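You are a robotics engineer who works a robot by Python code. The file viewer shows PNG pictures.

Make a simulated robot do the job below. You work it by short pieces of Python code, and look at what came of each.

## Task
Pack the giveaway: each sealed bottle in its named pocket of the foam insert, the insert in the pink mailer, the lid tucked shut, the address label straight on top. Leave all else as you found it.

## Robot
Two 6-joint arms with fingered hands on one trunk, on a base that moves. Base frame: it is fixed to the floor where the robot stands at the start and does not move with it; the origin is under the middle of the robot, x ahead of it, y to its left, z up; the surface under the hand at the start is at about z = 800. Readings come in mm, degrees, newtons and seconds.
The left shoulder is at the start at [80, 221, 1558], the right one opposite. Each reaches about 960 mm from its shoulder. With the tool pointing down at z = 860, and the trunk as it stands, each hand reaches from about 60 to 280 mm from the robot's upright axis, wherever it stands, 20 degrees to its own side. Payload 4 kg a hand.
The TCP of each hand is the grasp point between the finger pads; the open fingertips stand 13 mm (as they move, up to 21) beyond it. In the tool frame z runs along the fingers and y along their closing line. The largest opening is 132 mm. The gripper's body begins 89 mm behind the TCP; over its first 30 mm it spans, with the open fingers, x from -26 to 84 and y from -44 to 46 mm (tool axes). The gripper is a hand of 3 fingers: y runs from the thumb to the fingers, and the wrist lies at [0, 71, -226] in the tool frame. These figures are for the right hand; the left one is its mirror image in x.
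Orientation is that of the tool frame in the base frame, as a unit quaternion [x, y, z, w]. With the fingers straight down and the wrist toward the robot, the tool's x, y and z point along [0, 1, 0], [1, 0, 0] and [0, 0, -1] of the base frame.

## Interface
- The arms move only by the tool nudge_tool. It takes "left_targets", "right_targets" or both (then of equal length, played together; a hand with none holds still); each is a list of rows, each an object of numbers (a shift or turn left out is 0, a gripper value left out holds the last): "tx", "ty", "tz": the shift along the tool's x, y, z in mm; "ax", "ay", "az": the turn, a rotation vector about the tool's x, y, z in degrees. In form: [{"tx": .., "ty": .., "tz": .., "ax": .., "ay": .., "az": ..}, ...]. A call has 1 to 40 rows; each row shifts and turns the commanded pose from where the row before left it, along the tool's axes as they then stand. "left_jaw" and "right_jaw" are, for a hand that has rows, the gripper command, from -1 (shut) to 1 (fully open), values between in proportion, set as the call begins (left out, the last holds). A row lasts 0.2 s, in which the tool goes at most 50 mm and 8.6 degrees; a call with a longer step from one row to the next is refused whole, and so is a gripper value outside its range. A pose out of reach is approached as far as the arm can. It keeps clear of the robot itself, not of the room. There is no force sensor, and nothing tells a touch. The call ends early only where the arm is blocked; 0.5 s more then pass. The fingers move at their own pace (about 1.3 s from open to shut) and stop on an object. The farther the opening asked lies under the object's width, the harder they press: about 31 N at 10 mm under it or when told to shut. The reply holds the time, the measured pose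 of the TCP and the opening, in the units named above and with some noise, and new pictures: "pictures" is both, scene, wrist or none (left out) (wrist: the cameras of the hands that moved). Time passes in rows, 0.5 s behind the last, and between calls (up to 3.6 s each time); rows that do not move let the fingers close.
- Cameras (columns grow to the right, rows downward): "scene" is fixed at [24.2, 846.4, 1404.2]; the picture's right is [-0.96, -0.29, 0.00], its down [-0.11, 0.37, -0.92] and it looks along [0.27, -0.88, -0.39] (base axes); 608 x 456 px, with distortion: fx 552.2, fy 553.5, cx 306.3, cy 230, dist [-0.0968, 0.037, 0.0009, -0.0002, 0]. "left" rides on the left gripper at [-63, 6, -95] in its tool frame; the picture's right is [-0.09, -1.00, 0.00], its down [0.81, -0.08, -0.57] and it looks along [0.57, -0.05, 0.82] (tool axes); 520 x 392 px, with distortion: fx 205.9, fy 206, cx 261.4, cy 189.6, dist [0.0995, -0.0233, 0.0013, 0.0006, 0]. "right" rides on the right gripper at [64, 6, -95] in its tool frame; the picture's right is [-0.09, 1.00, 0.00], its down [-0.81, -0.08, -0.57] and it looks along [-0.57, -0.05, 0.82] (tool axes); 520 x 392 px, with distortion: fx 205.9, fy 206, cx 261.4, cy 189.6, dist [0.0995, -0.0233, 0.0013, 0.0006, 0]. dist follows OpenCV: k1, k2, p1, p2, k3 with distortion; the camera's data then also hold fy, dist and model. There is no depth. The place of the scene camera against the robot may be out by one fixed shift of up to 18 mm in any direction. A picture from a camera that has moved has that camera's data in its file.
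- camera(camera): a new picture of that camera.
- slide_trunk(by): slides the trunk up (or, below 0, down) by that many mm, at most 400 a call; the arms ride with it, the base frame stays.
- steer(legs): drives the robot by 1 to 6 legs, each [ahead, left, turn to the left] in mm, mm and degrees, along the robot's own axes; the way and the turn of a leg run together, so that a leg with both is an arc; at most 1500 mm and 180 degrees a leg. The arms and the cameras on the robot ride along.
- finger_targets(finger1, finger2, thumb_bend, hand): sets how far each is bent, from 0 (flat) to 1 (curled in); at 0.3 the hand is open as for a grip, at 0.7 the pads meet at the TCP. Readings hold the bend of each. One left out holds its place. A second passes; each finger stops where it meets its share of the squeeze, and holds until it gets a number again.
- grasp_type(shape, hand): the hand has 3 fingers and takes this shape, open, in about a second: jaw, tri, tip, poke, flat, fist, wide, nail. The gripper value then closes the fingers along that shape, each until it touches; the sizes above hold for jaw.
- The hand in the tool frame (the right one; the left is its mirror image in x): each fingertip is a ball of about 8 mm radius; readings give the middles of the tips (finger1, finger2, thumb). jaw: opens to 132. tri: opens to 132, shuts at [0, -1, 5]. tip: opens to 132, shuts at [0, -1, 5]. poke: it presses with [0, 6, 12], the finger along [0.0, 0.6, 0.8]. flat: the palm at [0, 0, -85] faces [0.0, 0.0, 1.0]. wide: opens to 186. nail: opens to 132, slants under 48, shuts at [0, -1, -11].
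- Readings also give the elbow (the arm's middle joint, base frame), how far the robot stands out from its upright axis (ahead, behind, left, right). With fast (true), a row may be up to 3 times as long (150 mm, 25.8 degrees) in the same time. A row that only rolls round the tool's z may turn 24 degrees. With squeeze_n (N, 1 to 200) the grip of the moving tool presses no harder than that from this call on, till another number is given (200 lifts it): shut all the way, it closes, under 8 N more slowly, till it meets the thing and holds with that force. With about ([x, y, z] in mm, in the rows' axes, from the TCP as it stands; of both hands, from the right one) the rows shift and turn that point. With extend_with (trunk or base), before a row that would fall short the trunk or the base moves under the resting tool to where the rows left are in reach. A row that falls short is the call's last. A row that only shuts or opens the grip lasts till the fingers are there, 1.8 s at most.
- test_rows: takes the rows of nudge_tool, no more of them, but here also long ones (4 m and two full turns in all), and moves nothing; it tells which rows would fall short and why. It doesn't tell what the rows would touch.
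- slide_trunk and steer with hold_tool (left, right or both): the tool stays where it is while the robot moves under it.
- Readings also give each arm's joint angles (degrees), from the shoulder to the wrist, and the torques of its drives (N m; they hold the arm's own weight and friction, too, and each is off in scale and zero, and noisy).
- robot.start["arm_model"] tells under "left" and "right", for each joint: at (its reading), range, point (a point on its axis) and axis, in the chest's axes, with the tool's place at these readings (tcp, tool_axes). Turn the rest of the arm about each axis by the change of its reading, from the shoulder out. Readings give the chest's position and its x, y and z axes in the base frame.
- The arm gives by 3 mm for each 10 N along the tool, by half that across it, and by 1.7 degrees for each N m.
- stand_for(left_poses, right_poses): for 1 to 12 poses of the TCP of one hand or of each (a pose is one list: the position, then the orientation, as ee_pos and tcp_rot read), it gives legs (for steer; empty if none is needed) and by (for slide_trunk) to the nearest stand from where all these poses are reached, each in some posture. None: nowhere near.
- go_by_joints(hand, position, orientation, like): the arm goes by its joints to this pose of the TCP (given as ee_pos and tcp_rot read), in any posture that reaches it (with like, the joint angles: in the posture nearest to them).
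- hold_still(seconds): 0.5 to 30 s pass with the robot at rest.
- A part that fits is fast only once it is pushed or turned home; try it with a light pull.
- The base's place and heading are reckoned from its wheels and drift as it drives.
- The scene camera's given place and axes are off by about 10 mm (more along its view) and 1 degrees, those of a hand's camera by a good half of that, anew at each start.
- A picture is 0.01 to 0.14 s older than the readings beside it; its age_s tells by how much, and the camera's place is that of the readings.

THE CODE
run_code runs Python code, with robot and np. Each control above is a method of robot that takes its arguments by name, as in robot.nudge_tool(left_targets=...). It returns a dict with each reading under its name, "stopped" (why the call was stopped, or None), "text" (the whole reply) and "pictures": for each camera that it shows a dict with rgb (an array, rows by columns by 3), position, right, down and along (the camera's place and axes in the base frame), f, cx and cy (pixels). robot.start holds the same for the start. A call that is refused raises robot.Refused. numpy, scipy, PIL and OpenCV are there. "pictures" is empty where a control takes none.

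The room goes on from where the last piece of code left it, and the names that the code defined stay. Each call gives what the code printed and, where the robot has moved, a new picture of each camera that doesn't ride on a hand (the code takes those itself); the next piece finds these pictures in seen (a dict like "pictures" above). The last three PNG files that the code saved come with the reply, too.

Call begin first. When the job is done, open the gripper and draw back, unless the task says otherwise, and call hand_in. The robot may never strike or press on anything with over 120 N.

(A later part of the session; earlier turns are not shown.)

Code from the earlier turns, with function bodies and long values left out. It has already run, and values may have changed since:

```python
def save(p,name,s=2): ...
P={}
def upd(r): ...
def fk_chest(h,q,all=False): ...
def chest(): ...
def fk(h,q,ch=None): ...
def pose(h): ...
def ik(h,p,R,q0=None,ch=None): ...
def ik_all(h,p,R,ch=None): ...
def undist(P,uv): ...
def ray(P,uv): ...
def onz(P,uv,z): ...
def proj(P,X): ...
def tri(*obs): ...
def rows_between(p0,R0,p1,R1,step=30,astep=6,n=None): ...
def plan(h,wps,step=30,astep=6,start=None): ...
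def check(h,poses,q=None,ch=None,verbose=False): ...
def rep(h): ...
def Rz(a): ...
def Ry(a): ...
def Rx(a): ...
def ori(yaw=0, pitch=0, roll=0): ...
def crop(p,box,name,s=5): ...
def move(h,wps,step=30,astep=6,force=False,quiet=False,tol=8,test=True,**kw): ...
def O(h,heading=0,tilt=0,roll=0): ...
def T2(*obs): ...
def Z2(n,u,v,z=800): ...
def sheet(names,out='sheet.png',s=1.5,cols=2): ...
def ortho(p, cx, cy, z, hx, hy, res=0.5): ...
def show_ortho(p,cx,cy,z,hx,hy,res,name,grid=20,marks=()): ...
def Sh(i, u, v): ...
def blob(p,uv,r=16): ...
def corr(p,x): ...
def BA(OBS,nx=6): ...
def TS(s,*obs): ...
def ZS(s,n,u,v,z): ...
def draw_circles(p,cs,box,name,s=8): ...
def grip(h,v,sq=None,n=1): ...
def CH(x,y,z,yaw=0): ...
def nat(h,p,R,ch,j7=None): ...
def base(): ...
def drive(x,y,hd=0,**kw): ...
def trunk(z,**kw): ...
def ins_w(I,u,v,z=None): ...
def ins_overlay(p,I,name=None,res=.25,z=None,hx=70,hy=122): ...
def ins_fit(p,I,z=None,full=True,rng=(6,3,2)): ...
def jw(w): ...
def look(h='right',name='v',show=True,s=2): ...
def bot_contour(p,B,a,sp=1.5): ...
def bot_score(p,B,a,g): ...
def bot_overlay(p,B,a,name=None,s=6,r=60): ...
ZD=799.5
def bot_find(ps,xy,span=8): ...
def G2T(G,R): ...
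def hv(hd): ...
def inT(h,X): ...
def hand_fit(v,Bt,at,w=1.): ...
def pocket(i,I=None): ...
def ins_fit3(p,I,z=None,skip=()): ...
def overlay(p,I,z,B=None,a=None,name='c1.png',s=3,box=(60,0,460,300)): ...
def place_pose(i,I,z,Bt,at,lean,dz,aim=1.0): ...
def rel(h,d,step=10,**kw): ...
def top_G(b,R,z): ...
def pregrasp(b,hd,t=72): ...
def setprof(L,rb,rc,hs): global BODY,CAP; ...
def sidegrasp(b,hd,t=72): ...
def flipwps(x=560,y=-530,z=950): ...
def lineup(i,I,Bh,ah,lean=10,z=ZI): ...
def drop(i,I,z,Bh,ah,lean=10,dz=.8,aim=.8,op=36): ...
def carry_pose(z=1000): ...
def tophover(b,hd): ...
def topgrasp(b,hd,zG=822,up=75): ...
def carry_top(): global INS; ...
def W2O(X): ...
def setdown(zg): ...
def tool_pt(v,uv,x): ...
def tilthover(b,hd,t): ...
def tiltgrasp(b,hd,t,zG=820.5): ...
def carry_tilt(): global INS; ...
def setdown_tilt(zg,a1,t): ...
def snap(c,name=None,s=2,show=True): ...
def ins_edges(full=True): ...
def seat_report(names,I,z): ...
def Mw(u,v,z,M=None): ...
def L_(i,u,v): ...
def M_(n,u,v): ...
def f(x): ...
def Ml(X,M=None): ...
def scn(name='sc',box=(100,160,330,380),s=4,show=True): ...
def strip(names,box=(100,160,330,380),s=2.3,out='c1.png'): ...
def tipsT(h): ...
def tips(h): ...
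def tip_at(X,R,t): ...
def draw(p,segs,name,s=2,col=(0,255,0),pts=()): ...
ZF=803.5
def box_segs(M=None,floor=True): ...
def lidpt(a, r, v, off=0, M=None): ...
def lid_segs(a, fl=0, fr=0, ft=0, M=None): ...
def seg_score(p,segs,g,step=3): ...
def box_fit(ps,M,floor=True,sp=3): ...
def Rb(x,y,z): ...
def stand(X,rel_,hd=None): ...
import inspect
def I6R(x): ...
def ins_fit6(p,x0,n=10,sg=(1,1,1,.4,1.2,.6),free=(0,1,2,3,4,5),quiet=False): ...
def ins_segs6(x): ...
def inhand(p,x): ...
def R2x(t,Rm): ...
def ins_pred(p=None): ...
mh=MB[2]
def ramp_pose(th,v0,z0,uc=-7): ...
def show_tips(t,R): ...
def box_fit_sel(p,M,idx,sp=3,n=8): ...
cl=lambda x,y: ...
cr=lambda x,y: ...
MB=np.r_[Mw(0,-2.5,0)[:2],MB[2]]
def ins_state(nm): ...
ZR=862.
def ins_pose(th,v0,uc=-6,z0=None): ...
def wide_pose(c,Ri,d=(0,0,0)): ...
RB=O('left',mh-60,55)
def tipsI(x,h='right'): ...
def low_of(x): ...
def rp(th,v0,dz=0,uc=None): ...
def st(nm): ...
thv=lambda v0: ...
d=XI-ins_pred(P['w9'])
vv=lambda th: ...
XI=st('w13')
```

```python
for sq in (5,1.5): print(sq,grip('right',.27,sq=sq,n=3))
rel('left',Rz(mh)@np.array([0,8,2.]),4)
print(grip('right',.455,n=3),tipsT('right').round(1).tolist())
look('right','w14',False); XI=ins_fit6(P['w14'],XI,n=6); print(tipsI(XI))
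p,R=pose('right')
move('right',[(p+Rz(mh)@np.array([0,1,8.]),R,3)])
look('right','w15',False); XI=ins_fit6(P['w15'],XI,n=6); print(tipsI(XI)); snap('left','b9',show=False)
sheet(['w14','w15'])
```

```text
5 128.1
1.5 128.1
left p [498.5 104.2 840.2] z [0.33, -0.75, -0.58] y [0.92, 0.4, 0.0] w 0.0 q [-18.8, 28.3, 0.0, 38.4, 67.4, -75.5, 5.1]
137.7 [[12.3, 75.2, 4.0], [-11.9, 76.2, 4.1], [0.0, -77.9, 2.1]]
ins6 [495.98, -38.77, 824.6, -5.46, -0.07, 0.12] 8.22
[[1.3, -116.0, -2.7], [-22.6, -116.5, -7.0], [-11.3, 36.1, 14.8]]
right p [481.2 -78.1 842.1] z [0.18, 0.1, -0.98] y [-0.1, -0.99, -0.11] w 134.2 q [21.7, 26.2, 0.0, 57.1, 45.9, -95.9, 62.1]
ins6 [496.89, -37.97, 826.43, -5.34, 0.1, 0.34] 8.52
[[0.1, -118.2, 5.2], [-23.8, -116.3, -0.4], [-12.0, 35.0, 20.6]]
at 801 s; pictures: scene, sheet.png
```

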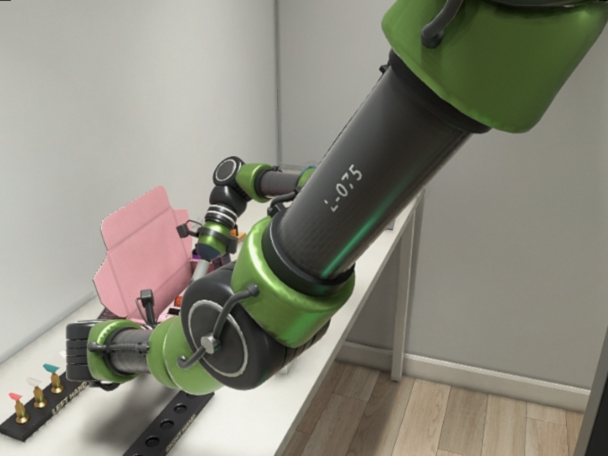

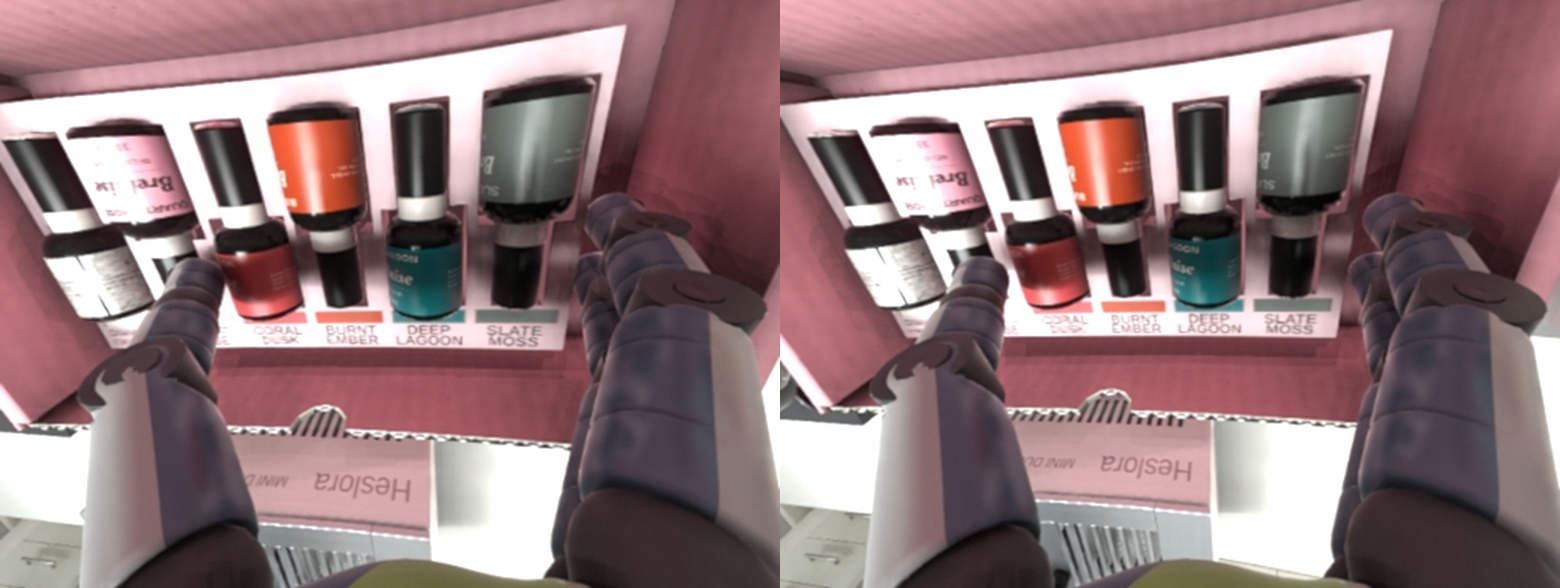

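```python
p,R=pose('right')
move('right',[(p+Rz(mh)@np.array([-2,4,15.]),R,5),(p+Rz(mh)@np.array([-8,12,50.]),R,10),(Mw(-30,0,935),O('right',mh,20),15)])
look('right','t0',False); XI=ins_fit6(P['t0'],XI,n=6); Mx=box_fit([P['t0']],MB+[3,1,-1.5],floor=False); print(Ml(XI[:3],Mx),XI[3]-Mx[2])
draw(P['t0'],box_segs(Mx,False)+ins_segs6(XI),'d.png'); save(P['t0'],'t0.png',2)
```

```text
right p [460.4 -43.8 935.2] z [0.34, -0.03, -0.94] y [-0.11, -0.99, -0.01] w 133.8 q [18.4, 11.7, 0.0, 93.6, 45.0, -99.6, 72.6]
ins6 [497.46, -37.51, 825.31, -5.34, -0.24, 0.07] 10.44
box [500.33, -48.64, -5.28] 6.59
[ -3.9  10.8 825.3] -0.06226124807012656
at 804 s; pictures: scene, d.png, t0.png
```

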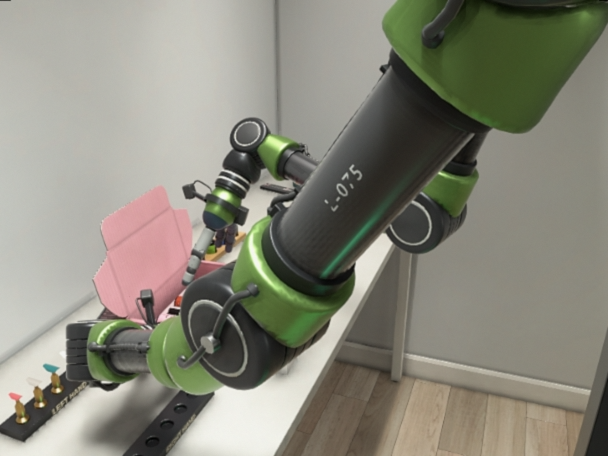

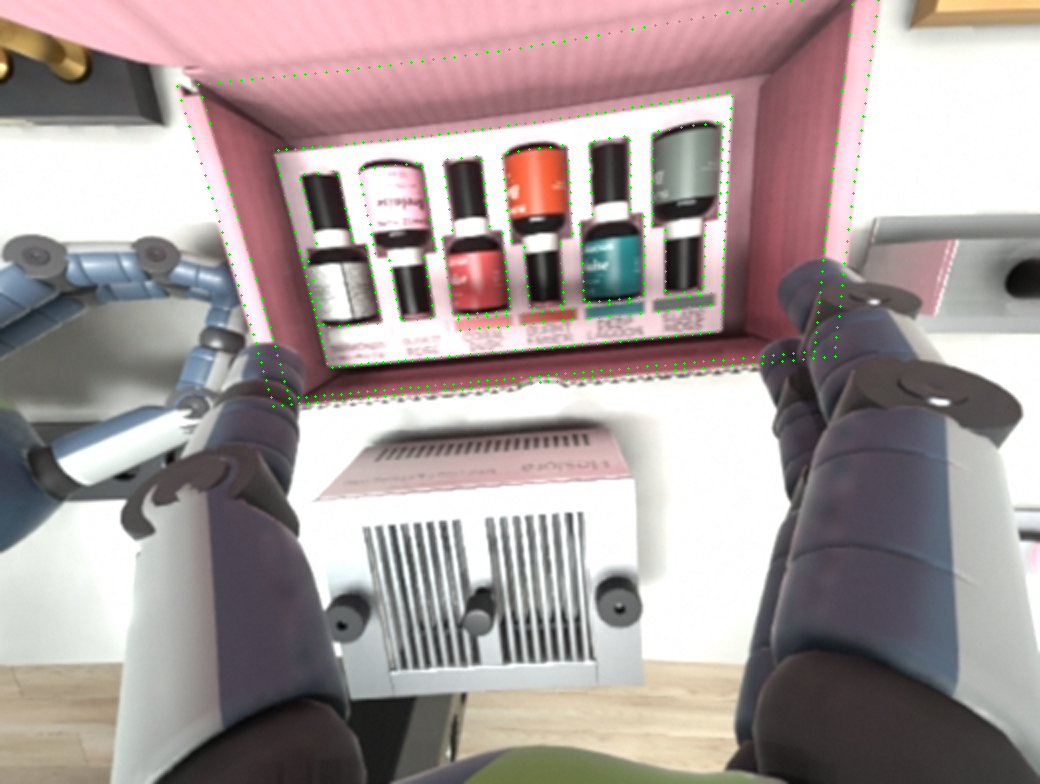

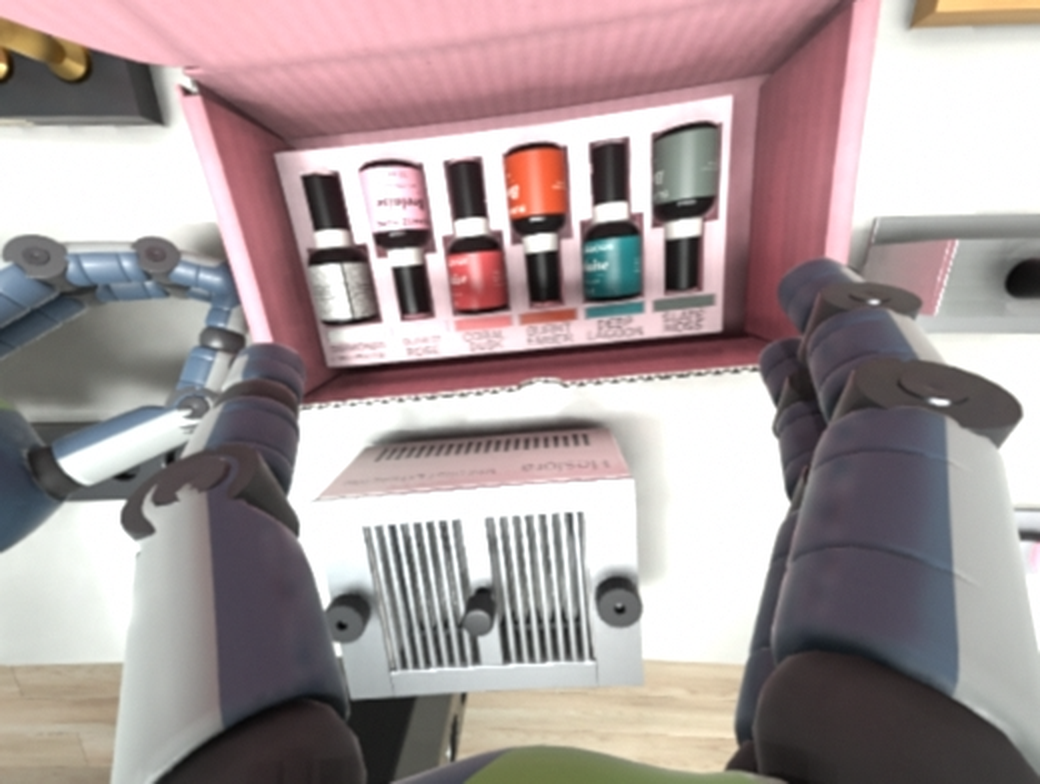

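```python
for nm,(x,y),z in [('front',(330,401),ZR),('front',(720,371),ZR),('BL out',(180,88),ZR),('R out',(878,5),ZR),('R out',(850,250),ZR),('R in',(826,250),ZR),('L in',(270,330),ZR),('L out',(246,330),ZR),('floor BR',(757,77),ZF),('floor FR',(745,335),ZF),('rack',(875,222),ZD),('rack top',(950,240),845)]:
    print(nm,Ml(ZS(2,'t0',x,y,z),Mx))
MB=np.r_[Mw(-1.5,0,0,Mx)[:2],Mx[2]]; mh=MB[2]
upd(robot.grasp_type(shape='jaw',hand='right')); print(grip('right',jw(103),n=3))
Rc=O('right',mh,12)
X=XI[:3]+I6R(XI)@np.array([-13,-33,14.])
t=X-Rc@tipsT('right')[2]; print(Ml(t),[Ml(t+Rc@x).round(1) for x in tipsT('right')])
move('right',[(t+[0,0,75],Rc,15),(t+[0,0,35],Rc,10)])
look('right','t1',False); XI=ins_fit6(P['t1'],XI,n=6); print(tipsI(XI),[Ml(t).round(1).tolist() for t in tips('right')])
draw(P['t1'],box_segs(MB,False)+ins_segs6(XI),'d.png')
```

```text
front [-66.1  99.4 862. ]
front [-68.1 -80.3 862. ]
BL out [ 61.4 125.1 862. ]
R out [  56.4 -126.2  862. ]
R out [ -22.8 -127.5  862. ]
R in [ -21.6 -118.8  862. ]
L in [-30.8 118.1 862. ]
L out [-29.9 128.5 862. ]
floor BR [  59.4 -115.3  803.5]
floor FR [ -64.9 -117.2  803.5]
rack [ -12.8 -179.1  799.5]
rack top [ -24.3 -176.3  845. ]
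104.1
[-16.1 -82.1 843.5] [array([  -3.2, -142.1,  840.1]), array([ -26.2, -142.6,  834.7]), array([-15.4, -22.1, 839.5])]
right p [ 474.5 -128.9  877.1] z [0.21, -0.02, -0.98] y [-0.09, -1.0, 0.0] w 103.8 q [24.6, 25.0, 0.0, 66.4, 40.6, -99.9, 62.3]
ins6 [496.87, -37.4, 824.95, -5.26, -0.02, 0.61] 9.4
[[-2.1, -152.3, 47.8], [-24.9, -152.9, 42.4], [-13.8, -32.5, 47.0]] [[-4.5, -141.4, 872.8], [-27.4, -142.1, 867.7], [-16.3, -21.6, 872.1]]
at 811 s; pictures: scene, d.png
```

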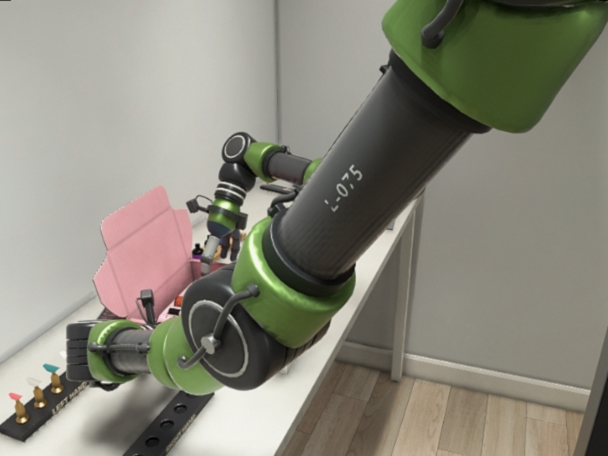

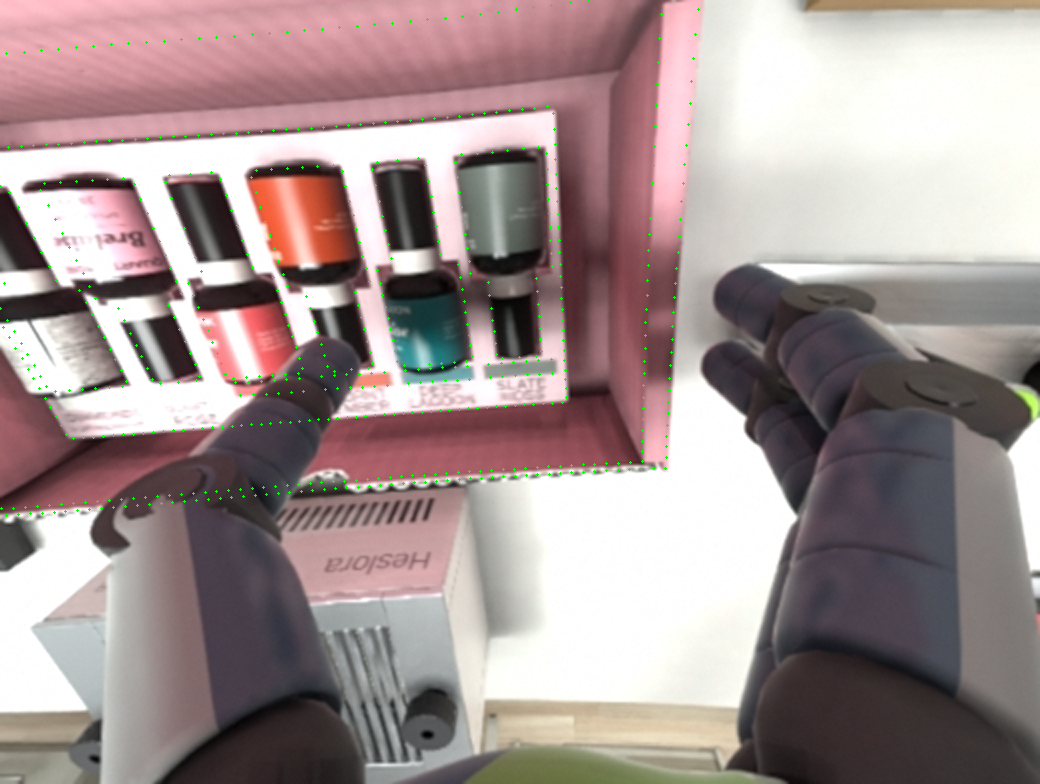

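```python
rel('right',Rz(mh)@np.array([0.5,-0.5,-32.]),7)
look('right','t2',False); XI=ins_fit6(P['t2'],XI,n=6); print(tipsI(XI),[Ml(t).round(1).tolist() for t in tips('right')])
rel('right',Rz(mh)@np.array([0,2,-2.]),1.2,right_jaw=jw(95),squeeze_n=12)
look('right','t3',False); XI=ins_fit6(P['t3'],XI,n=6); print(tipsI(XI),[Ml(t).round(1).tolist() for t in tips('right')],Ml(XI[:3]))
rel('right',Rz(mh)@np.array([0,-3,0.]),1.2,right_jaw=jw(87))
look('right','t4',False); XI=ins_fit6(P['t4'],XI,n=6); print(tipsI(XI),[Ml(t).round(1).tolist() for t in tips('right')],Ml(XI[:3]))
draw(P['t4'],box_segs(MB,False)+ins_segs6(XI),'d.png'); sheet(['t2','t3'])
```

```text
right p [ 476.  -129.5  845.5] z [0.21, -0.02, -0.98] y [-0.09, -1.0, 0.0] w 103.8 q [24.5, 26.2, 0.0, 59.3, 40.0, -95.3, 58.4]
ins6 [495.9, -37.76, 825.89, -5.42, -0.1, -0.11] 8.81
[[0.6, -152.6, 16.0], [-22.2, -153.3, 10.9], [-11.4, -32.8, 15.6]] [[-3.7, -142.1, 842.2], [-26.5, -142.8, 837.1], [-15.4, -22.3, 841.5]]
right p [ 476.  -128.4  845.1] z [0.21, -0.02, -0.98] y [-0.1, -1.0, 0.0] w 95.1 q [24.4, 26.0, 0.0, 59.3, 40.0, -95.0, 58.4]
ins6 [496.04, -41.08, 825.27, -5.18, -0.28, -0.33] 8.28
[[0.0, -143.3, 15.0], [-23.6, -143.6, 9.9], [-11.9, -30.2, 14.5]] [[-3.3, -136.0, 841.0], [-26.9, -136.4, 835.7], [-15.4, -23.0, 839.8]] [ -3.5   7.1 825.3]
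right p [ 475.  -130.4  844.1] z [0.21, -0.02, -0.98] y [-0.1, -1.0, 0.0] w 86.7 q [24.6, 26.3, 0.0, 58.7, 40.0, -95.0, 58.1]
ins6 [495.92, -39.6, 825.1, -4.43, -0.04, 0.23] 6.81
[[-1.2, -143.2, 15.5], [-25.7, -143.2, 10.2], [-12.0, -38.4, 13.0]] [[-2.7, -134.5, 840.8], [-27.3, -134.9, 835.6], [-15.1, -30.0, 838.2]] [ -3.7   8.6 825.1]
at 817 s; pictures: scene, d.png, sheet.png
```

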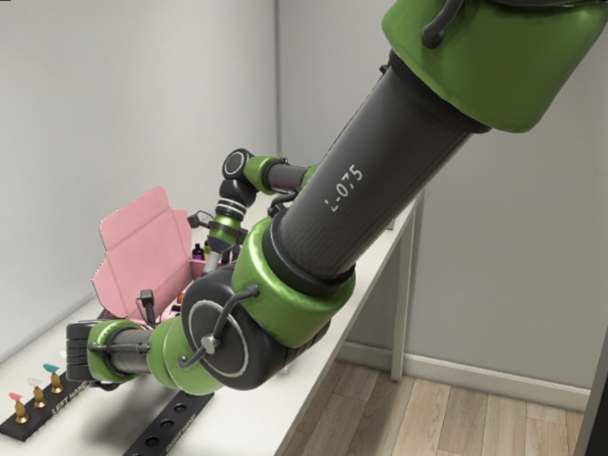

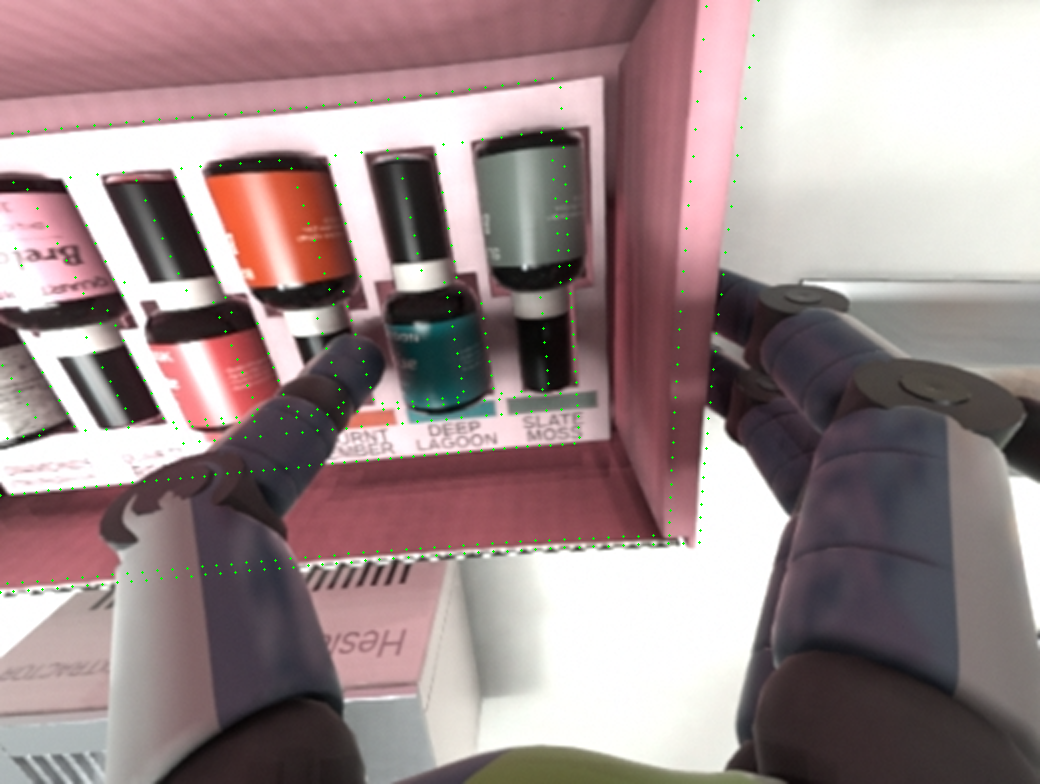

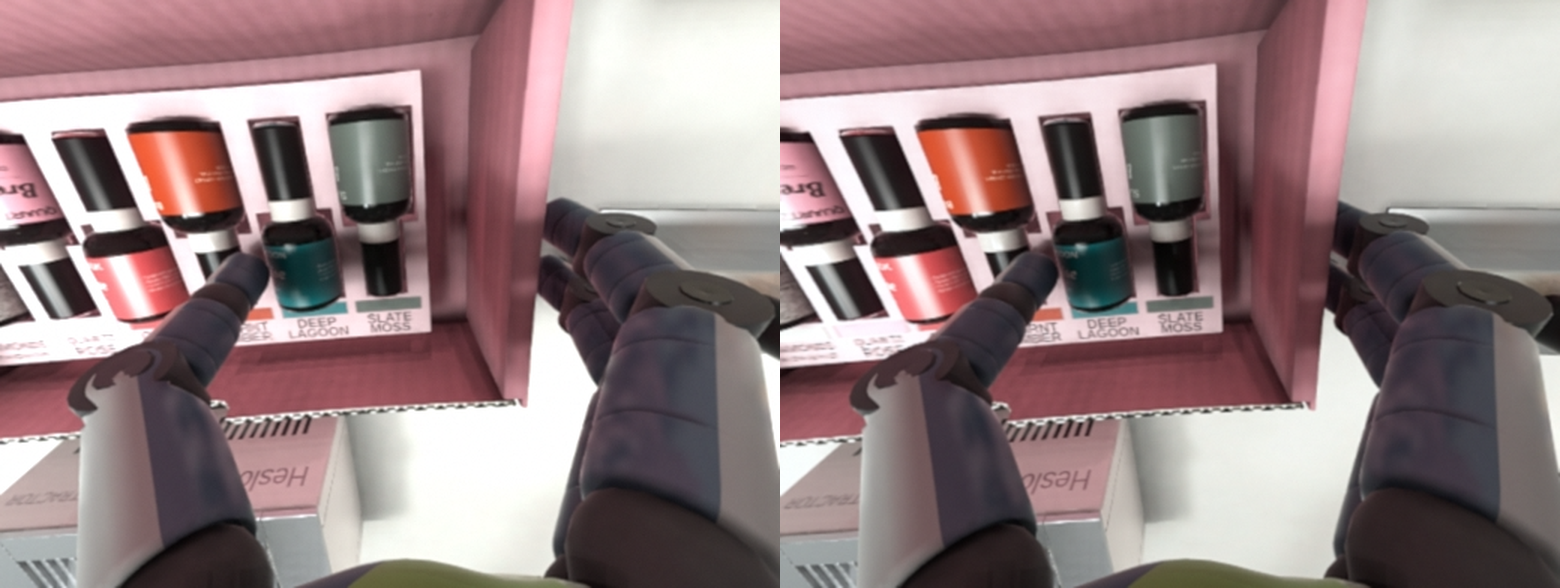

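```python
x0=XI.copy(); x0[:3]+=Rz(mh)@np.array([0,-10,0]); x0[3]=mh
XI=ins_fit6(P['t4'],x0,n=8); print(Ml(XI[:3]))
print(grip('right',jw(91),n=2))
p,R=pose('right')
move('right',[(p+Rz(mh)@np.array([0,0,12.]),R,4),(p+Rz(mh)@np.array([-5,0,55.]),R,10),(Mw(-35,0,940),O('right',mh,20),15)])
grip('right',1,n=2)
look('right','t5',False); XI=ins_fit6(P['t5'],XI,n=6); Mx=box_fit([P['t5']],MB,floor=False); print(Ml(XI[:3],Mx),XI[3]-Mx[2])
draw(P['t5'],box_segs(Mx,False)+ins_segs6(XI),'d.png'); save(P['t5'],'t0.png',2)
```

```text
ins6 [495.02, -49.79, 825.26, -4.39, -0.22, -0.16] 8.48
[ -3.7  -1.6 825.3]
90.4
right p [464.7 -45.4 940.4] z [0.34, -0.03, -0.94] y [-0.09, -1.0, 0.0] w 90.1 q [18.4, 12.8, 0.0, 93.2, 44.9, -100.9, 72.0]
ins6 [494.22, -48.04, 825.59, -4.5, 0.1, 0.13] 10.29
box [498.97, -44.66, -5.68] 6.35
[ -4.4  -3.8 825.6] 1.185450047918037
at 823 s; pictures: scene, d.png, t0.png
```

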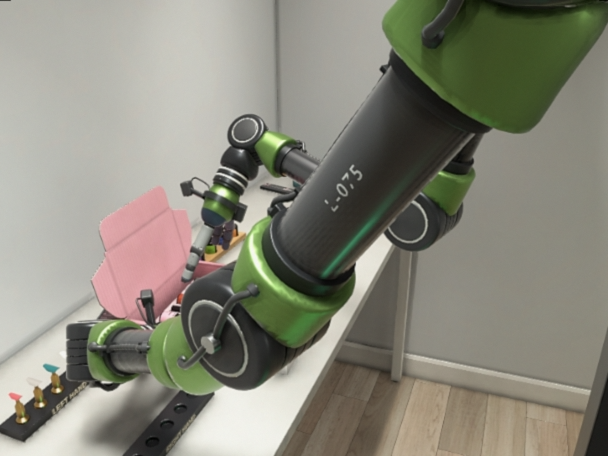

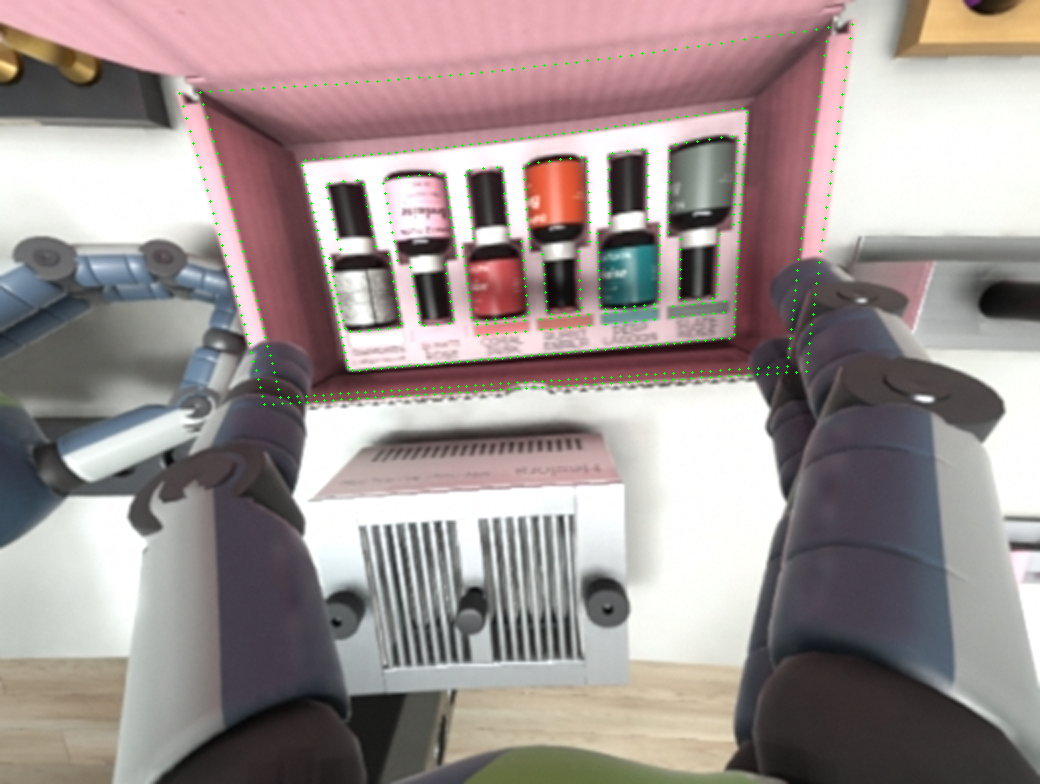

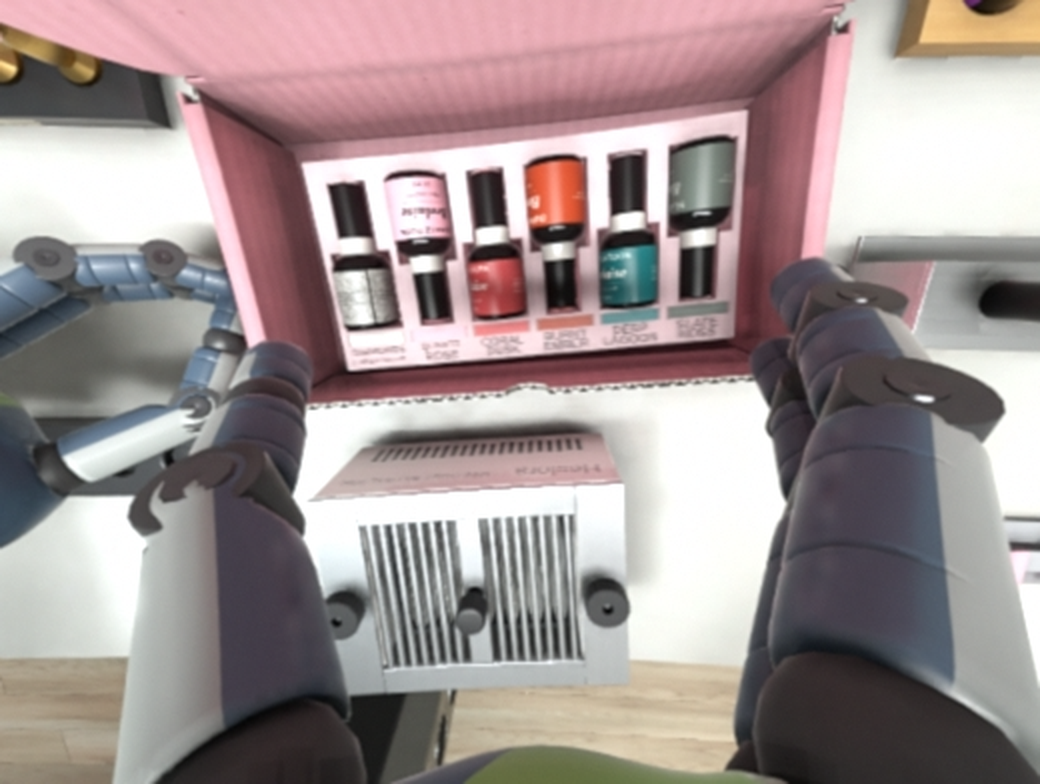

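```python
MB=np.r_[Mw(-1.8,0,0,Mx)[:2],Mx[2]]; mh=MB[2]
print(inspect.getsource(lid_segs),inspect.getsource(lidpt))
move('left',[(Mw(-15,175,860),RB,10),(Mw(-60,255,960),O('left',mh-55,68),25)])
move('right',[(Mw(-70,-20,975),O('right',mh,45),25),(Mw(-75,-40,965),O('right',mh+10,92),25)])
look('right','f0',False); snap('left','f1',show=False)
draw(P['f0'],box_segs(MB,False)+lid_segs(15),'d.png'); save(P['f0'],'t0.png',2); save(P['f1'],'t1.png',2)
```

```text
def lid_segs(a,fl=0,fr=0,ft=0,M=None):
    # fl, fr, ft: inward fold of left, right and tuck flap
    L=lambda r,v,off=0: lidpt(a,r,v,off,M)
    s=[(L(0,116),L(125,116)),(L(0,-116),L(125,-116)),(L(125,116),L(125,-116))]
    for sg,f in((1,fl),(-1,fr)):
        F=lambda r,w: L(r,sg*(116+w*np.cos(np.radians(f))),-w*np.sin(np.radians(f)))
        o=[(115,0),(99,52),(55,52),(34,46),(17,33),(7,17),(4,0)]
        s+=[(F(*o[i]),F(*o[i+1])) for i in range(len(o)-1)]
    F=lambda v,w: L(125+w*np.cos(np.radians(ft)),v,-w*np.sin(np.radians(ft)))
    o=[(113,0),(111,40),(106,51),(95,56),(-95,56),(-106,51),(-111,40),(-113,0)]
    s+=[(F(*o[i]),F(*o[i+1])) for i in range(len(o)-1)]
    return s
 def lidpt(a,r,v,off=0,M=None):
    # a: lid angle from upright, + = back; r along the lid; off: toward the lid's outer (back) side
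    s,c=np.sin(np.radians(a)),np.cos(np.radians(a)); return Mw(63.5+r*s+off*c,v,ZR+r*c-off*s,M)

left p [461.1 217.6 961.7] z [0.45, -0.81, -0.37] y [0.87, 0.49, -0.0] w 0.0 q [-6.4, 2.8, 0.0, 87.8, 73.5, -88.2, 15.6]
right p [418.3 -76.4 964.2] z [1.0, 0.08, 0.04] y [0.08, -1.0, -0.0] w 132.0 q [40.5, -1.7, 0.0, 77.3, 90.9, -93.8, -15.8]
at 829 s; pictures: scene, d.png, t0.png, t1.png
```

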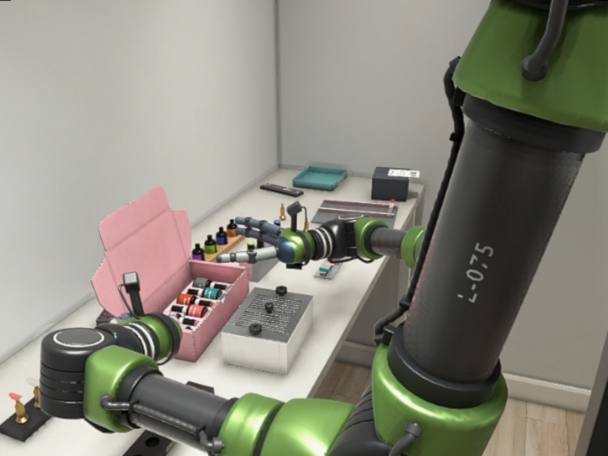

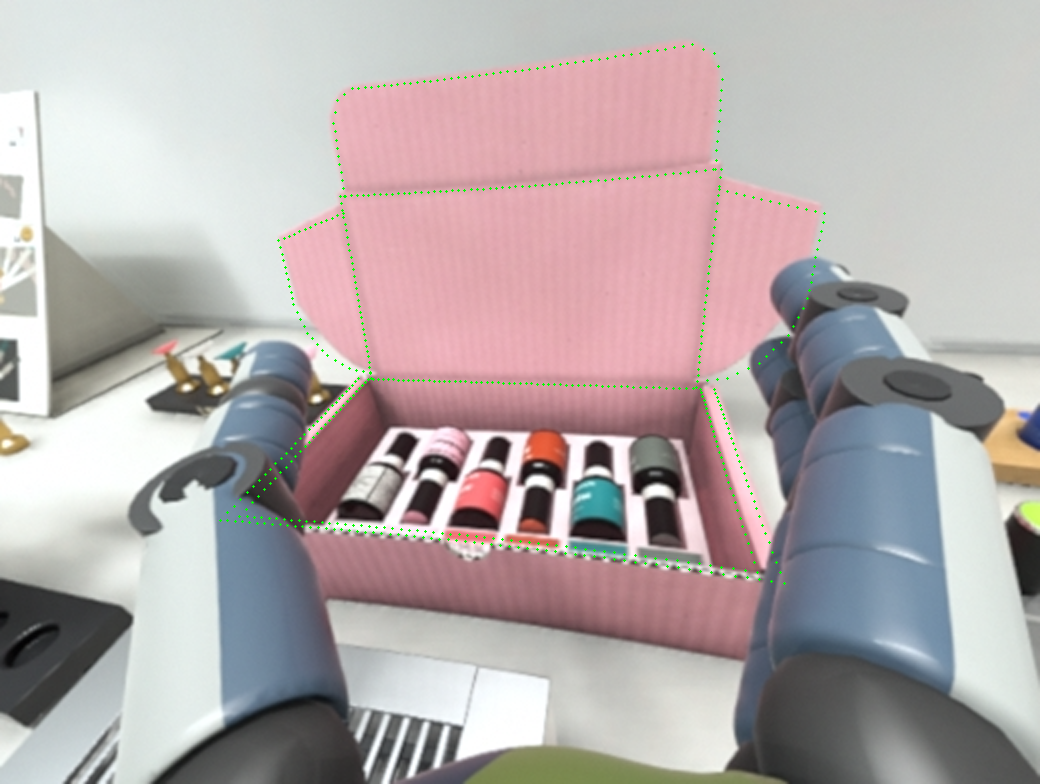

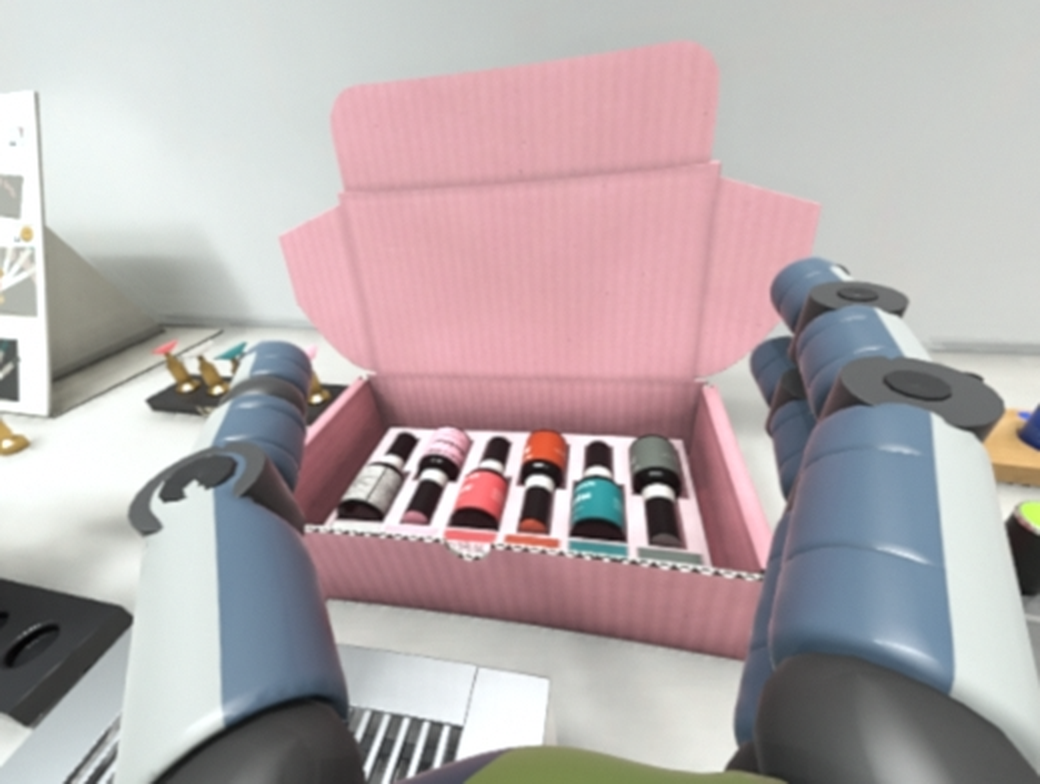

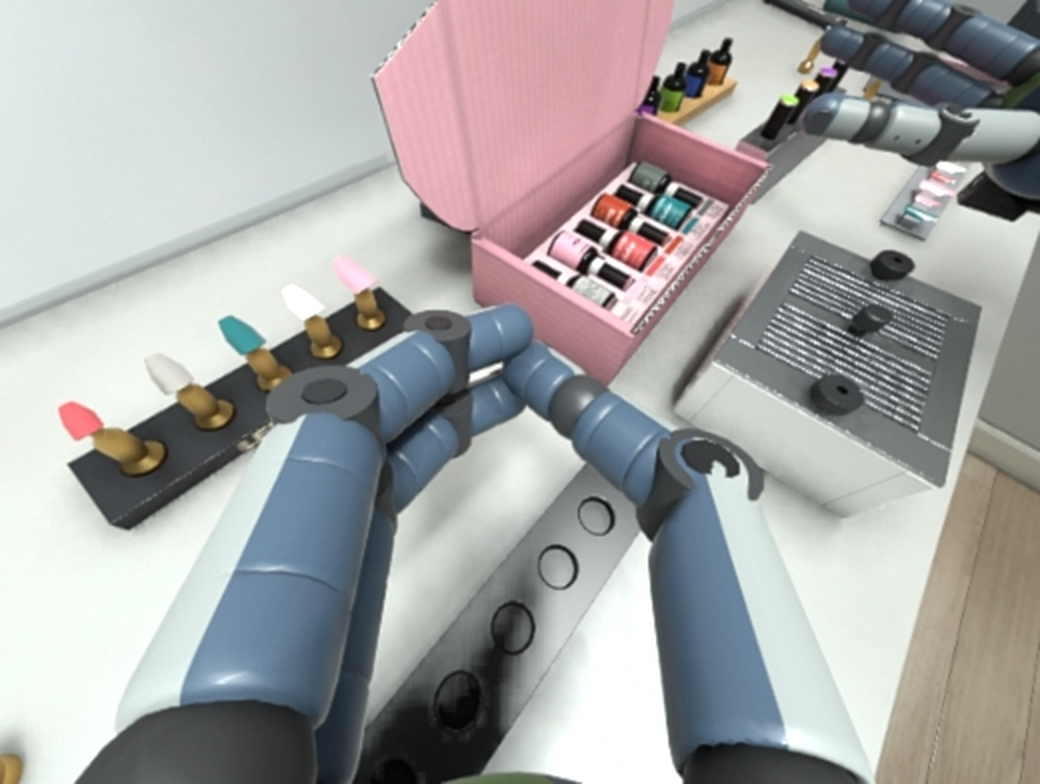

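```python
Rc=O('right',mh,10)
move('right',[(Mw(-70,-40,975),O('right',mh,45),25),(Mw(-35,-35,930),O('right',mh,20),25)],right_jaw=jw(100))
RP=O('left',mh,42)
grip('left',jw(34),n=2)
G=Mw(-28,122,849); t=G2T(G,RP); print(Ml(t))
move('left',[(Mw(-70,170,960),O('left',mh-20,50),25),(t-RP[:,2]*25+[0,0,35],RP,20)])
look('left','p0',False); print([Ml(x).round(1).tolist() for x in tips('left')])
draw(P['p0'],box_segs(MB,False),'d.png')
```

```text
right p [460.2 -76.7 932.6] z [0.34, -0.04, -0.94] y [-0.1, -0.99, 0.0] w 99.3 q [21.9, 14.1, 0.0, 90.0, 44.8, -101.7, 68.7]
[-31.1 122.  852.5]
left p [461.5  78.  904.1] z [0.67, -0.06, -0.74] y [0.1, 1.0, 0.0] w 33.4 q [-44.1, 13.4, 0.0, 79.0, 6.2, -37.2, 118.0]
[[-34.3, 144.5, 910.0], [-50.7, 145.2, 893.9], [-43.6, 93.1, 903.0]]
at 837 s; pictures: scene, d.png
```

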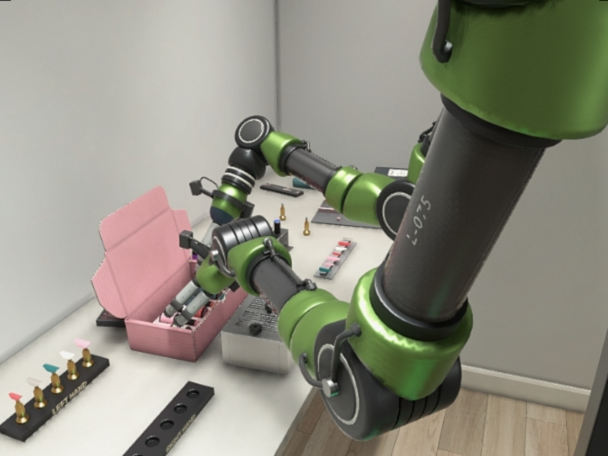

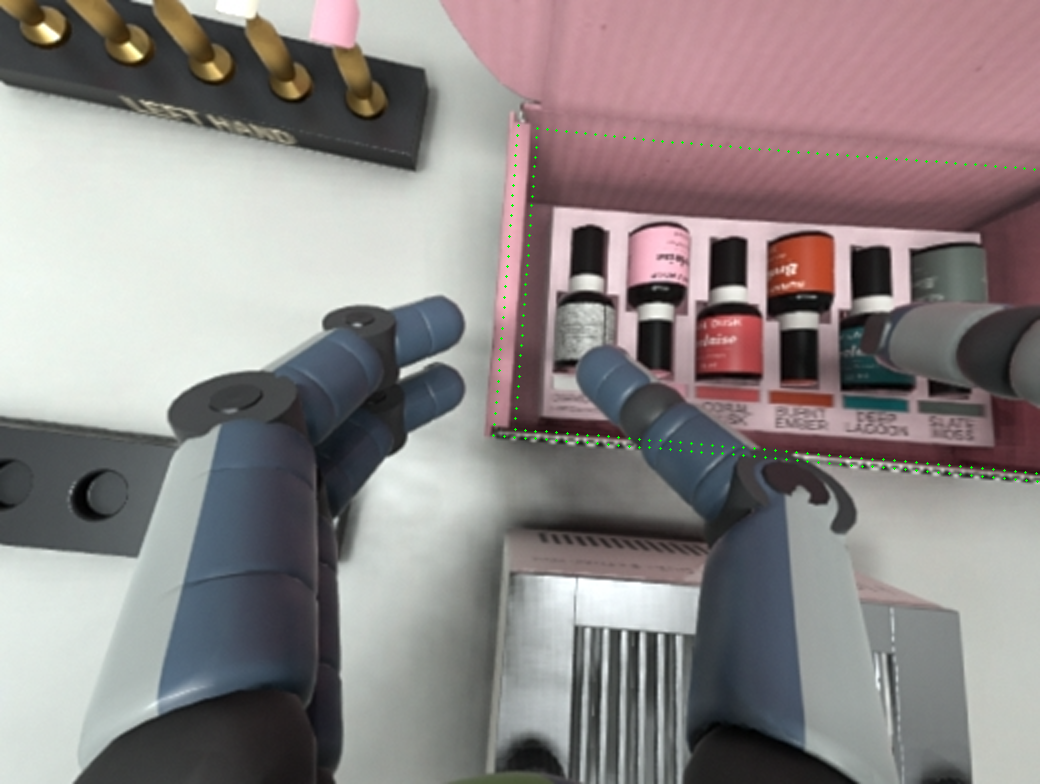

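```python
for nm,(x,y),z in [('out front',(487,432),ZR),('out back',(513,115),ZR),('in',(517,400),ZR),('in',(529,140),ZR)]: print(nm,Ml(ZS(2,'p0',x,y,z)))
G=Mw(-26,124.3,849); t=G2T(G,RP)
move('left',[(t+[0,0,22],RP,10),(t,RP,6)])
look('left','p1',False); print([Ml(x).round(1).tolist() for x in tips('left')])
print(grip('left',-1,sq=9,n=5))
look('left','p2',False); print([Ml(x).round(1).tolist() for x in tips('left')])
snap('right','p3',show=False)
sheet(['p1','p2','p3'])
```

```text
out front [-64.9 128.5 862. ]
out back [ 66.2 128.3 862. ]
in [-51.7 117.9 862. ]
in [ 56.3 120.9 862. ]
left p [480.   82.1 853.1] z [0.67, -0.06, -0.74] y [0.1, 1.0, 0.0] w 33.4 q [-42.1, 16.4, 0.0, 65.8, 12.0, -27.5, 111.1]
[[-17.3, 149.3, 856.0], [-33.7, 150.1, 839.9], [-26.7, 98.0, 849.0]]
5.9
[[-16.2, 134.2, 855.6], [-33.4, 134.4, 839.2], [-26.5, 111.7, 848.5]]
at 842 s; pictures: scene, sheet.png
```

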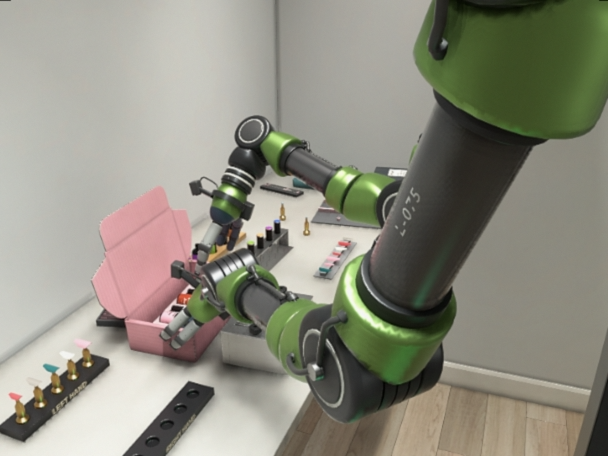

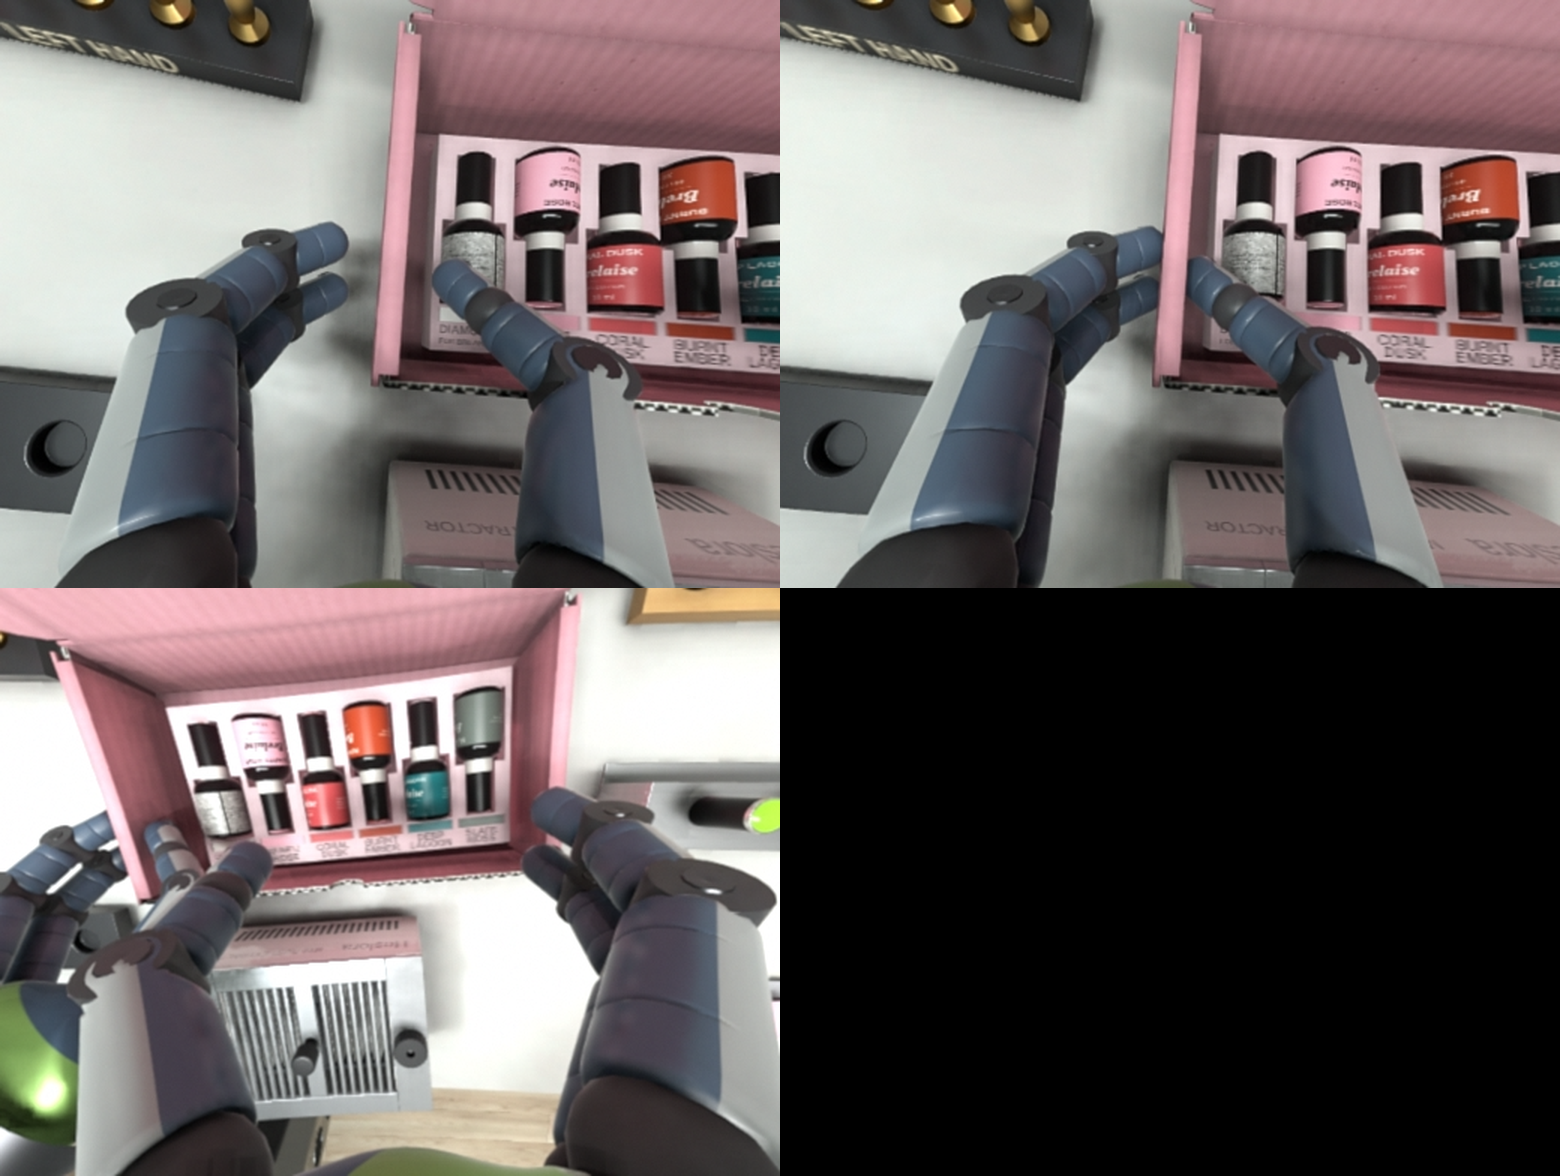

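```python
XI=ins_fit6(P['p3'],XI,n=6); Mx=box_fit([P['p3']],MB,floor=False); print(Ml(XI[:3],Mx),XI[3]-Mx[2])
print(grip('right',jw(95),n=2))
Rc=O('right',XI[3],7)
T=tipsT('right'); Gt=(T[2]+(T[0]+T[1])/2)/2
t=XI[:3]+I6R(XI)@np.array([-14,-17.5,14.])-Rc@Gt
move('right',[(t+[0,0,60],Rc,15),(t+[0,0,18],Rc,10)])
look('right','t6',False); XI=ins_fit6(P['t6'],XI,n=6); T=np.array(tipsI(XI)); print(T.tolist())
d=np.array([-14,-17.5,14.])-(T[2]+(T[0]+T[1])/2)/2; print(d)
rel('right',I6R(XI)@d,5)
look('right','t7',False); XI=ins_fit6(P['t7'],XI,n=6); print(tipsI(XI))
snap('left','p4',show=False)
sheet(['t7','p4'])
```

```text
ins6 [495.32, -49.3, 826.73, -4.3, -0.01, -0.14] 9.97
box [499.79, -44.57, -5.25] 5.53
[ -4.   -5.1 826.7] 0.9516368234993733
94.7
right p [480.3 -68.8 862.6] z [0.12, -0.02, -0.99] y [-0.08, -1.0, 0.01] w 94.7 q [17.6, 24.0, 0.0, 66.2, 39.4, -98.4, 69.1]
ins6 [495.39, -48.78, 825.92, -4.39, 0.33, -0.03] 8.6
[[-1.4, -75.2, 35.0], [-25.2, -74.5, 32.3], [-14.0, 36.9, 33.4]]
[ -0.4   1.5 -19.5]
right p [480.9 -66.7 844. ] z [0.12, -0.02, -0.99] y [-0.08, -1.0, 0.01] w 94.7 q [17.4, 24.3, 0.0, 62.5, 39.1, -95.7, 67.0]
ins6 [495.24, -48.7, 826.03, -4.48, 0.18, -0.12] 7.87
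[[-1.6, -73.9, 15.9], [-25.5, -73.2, 13.2], [-14.4, 38.2, 14.6]]
at 847 s; pictures: scene, sheet.png
```

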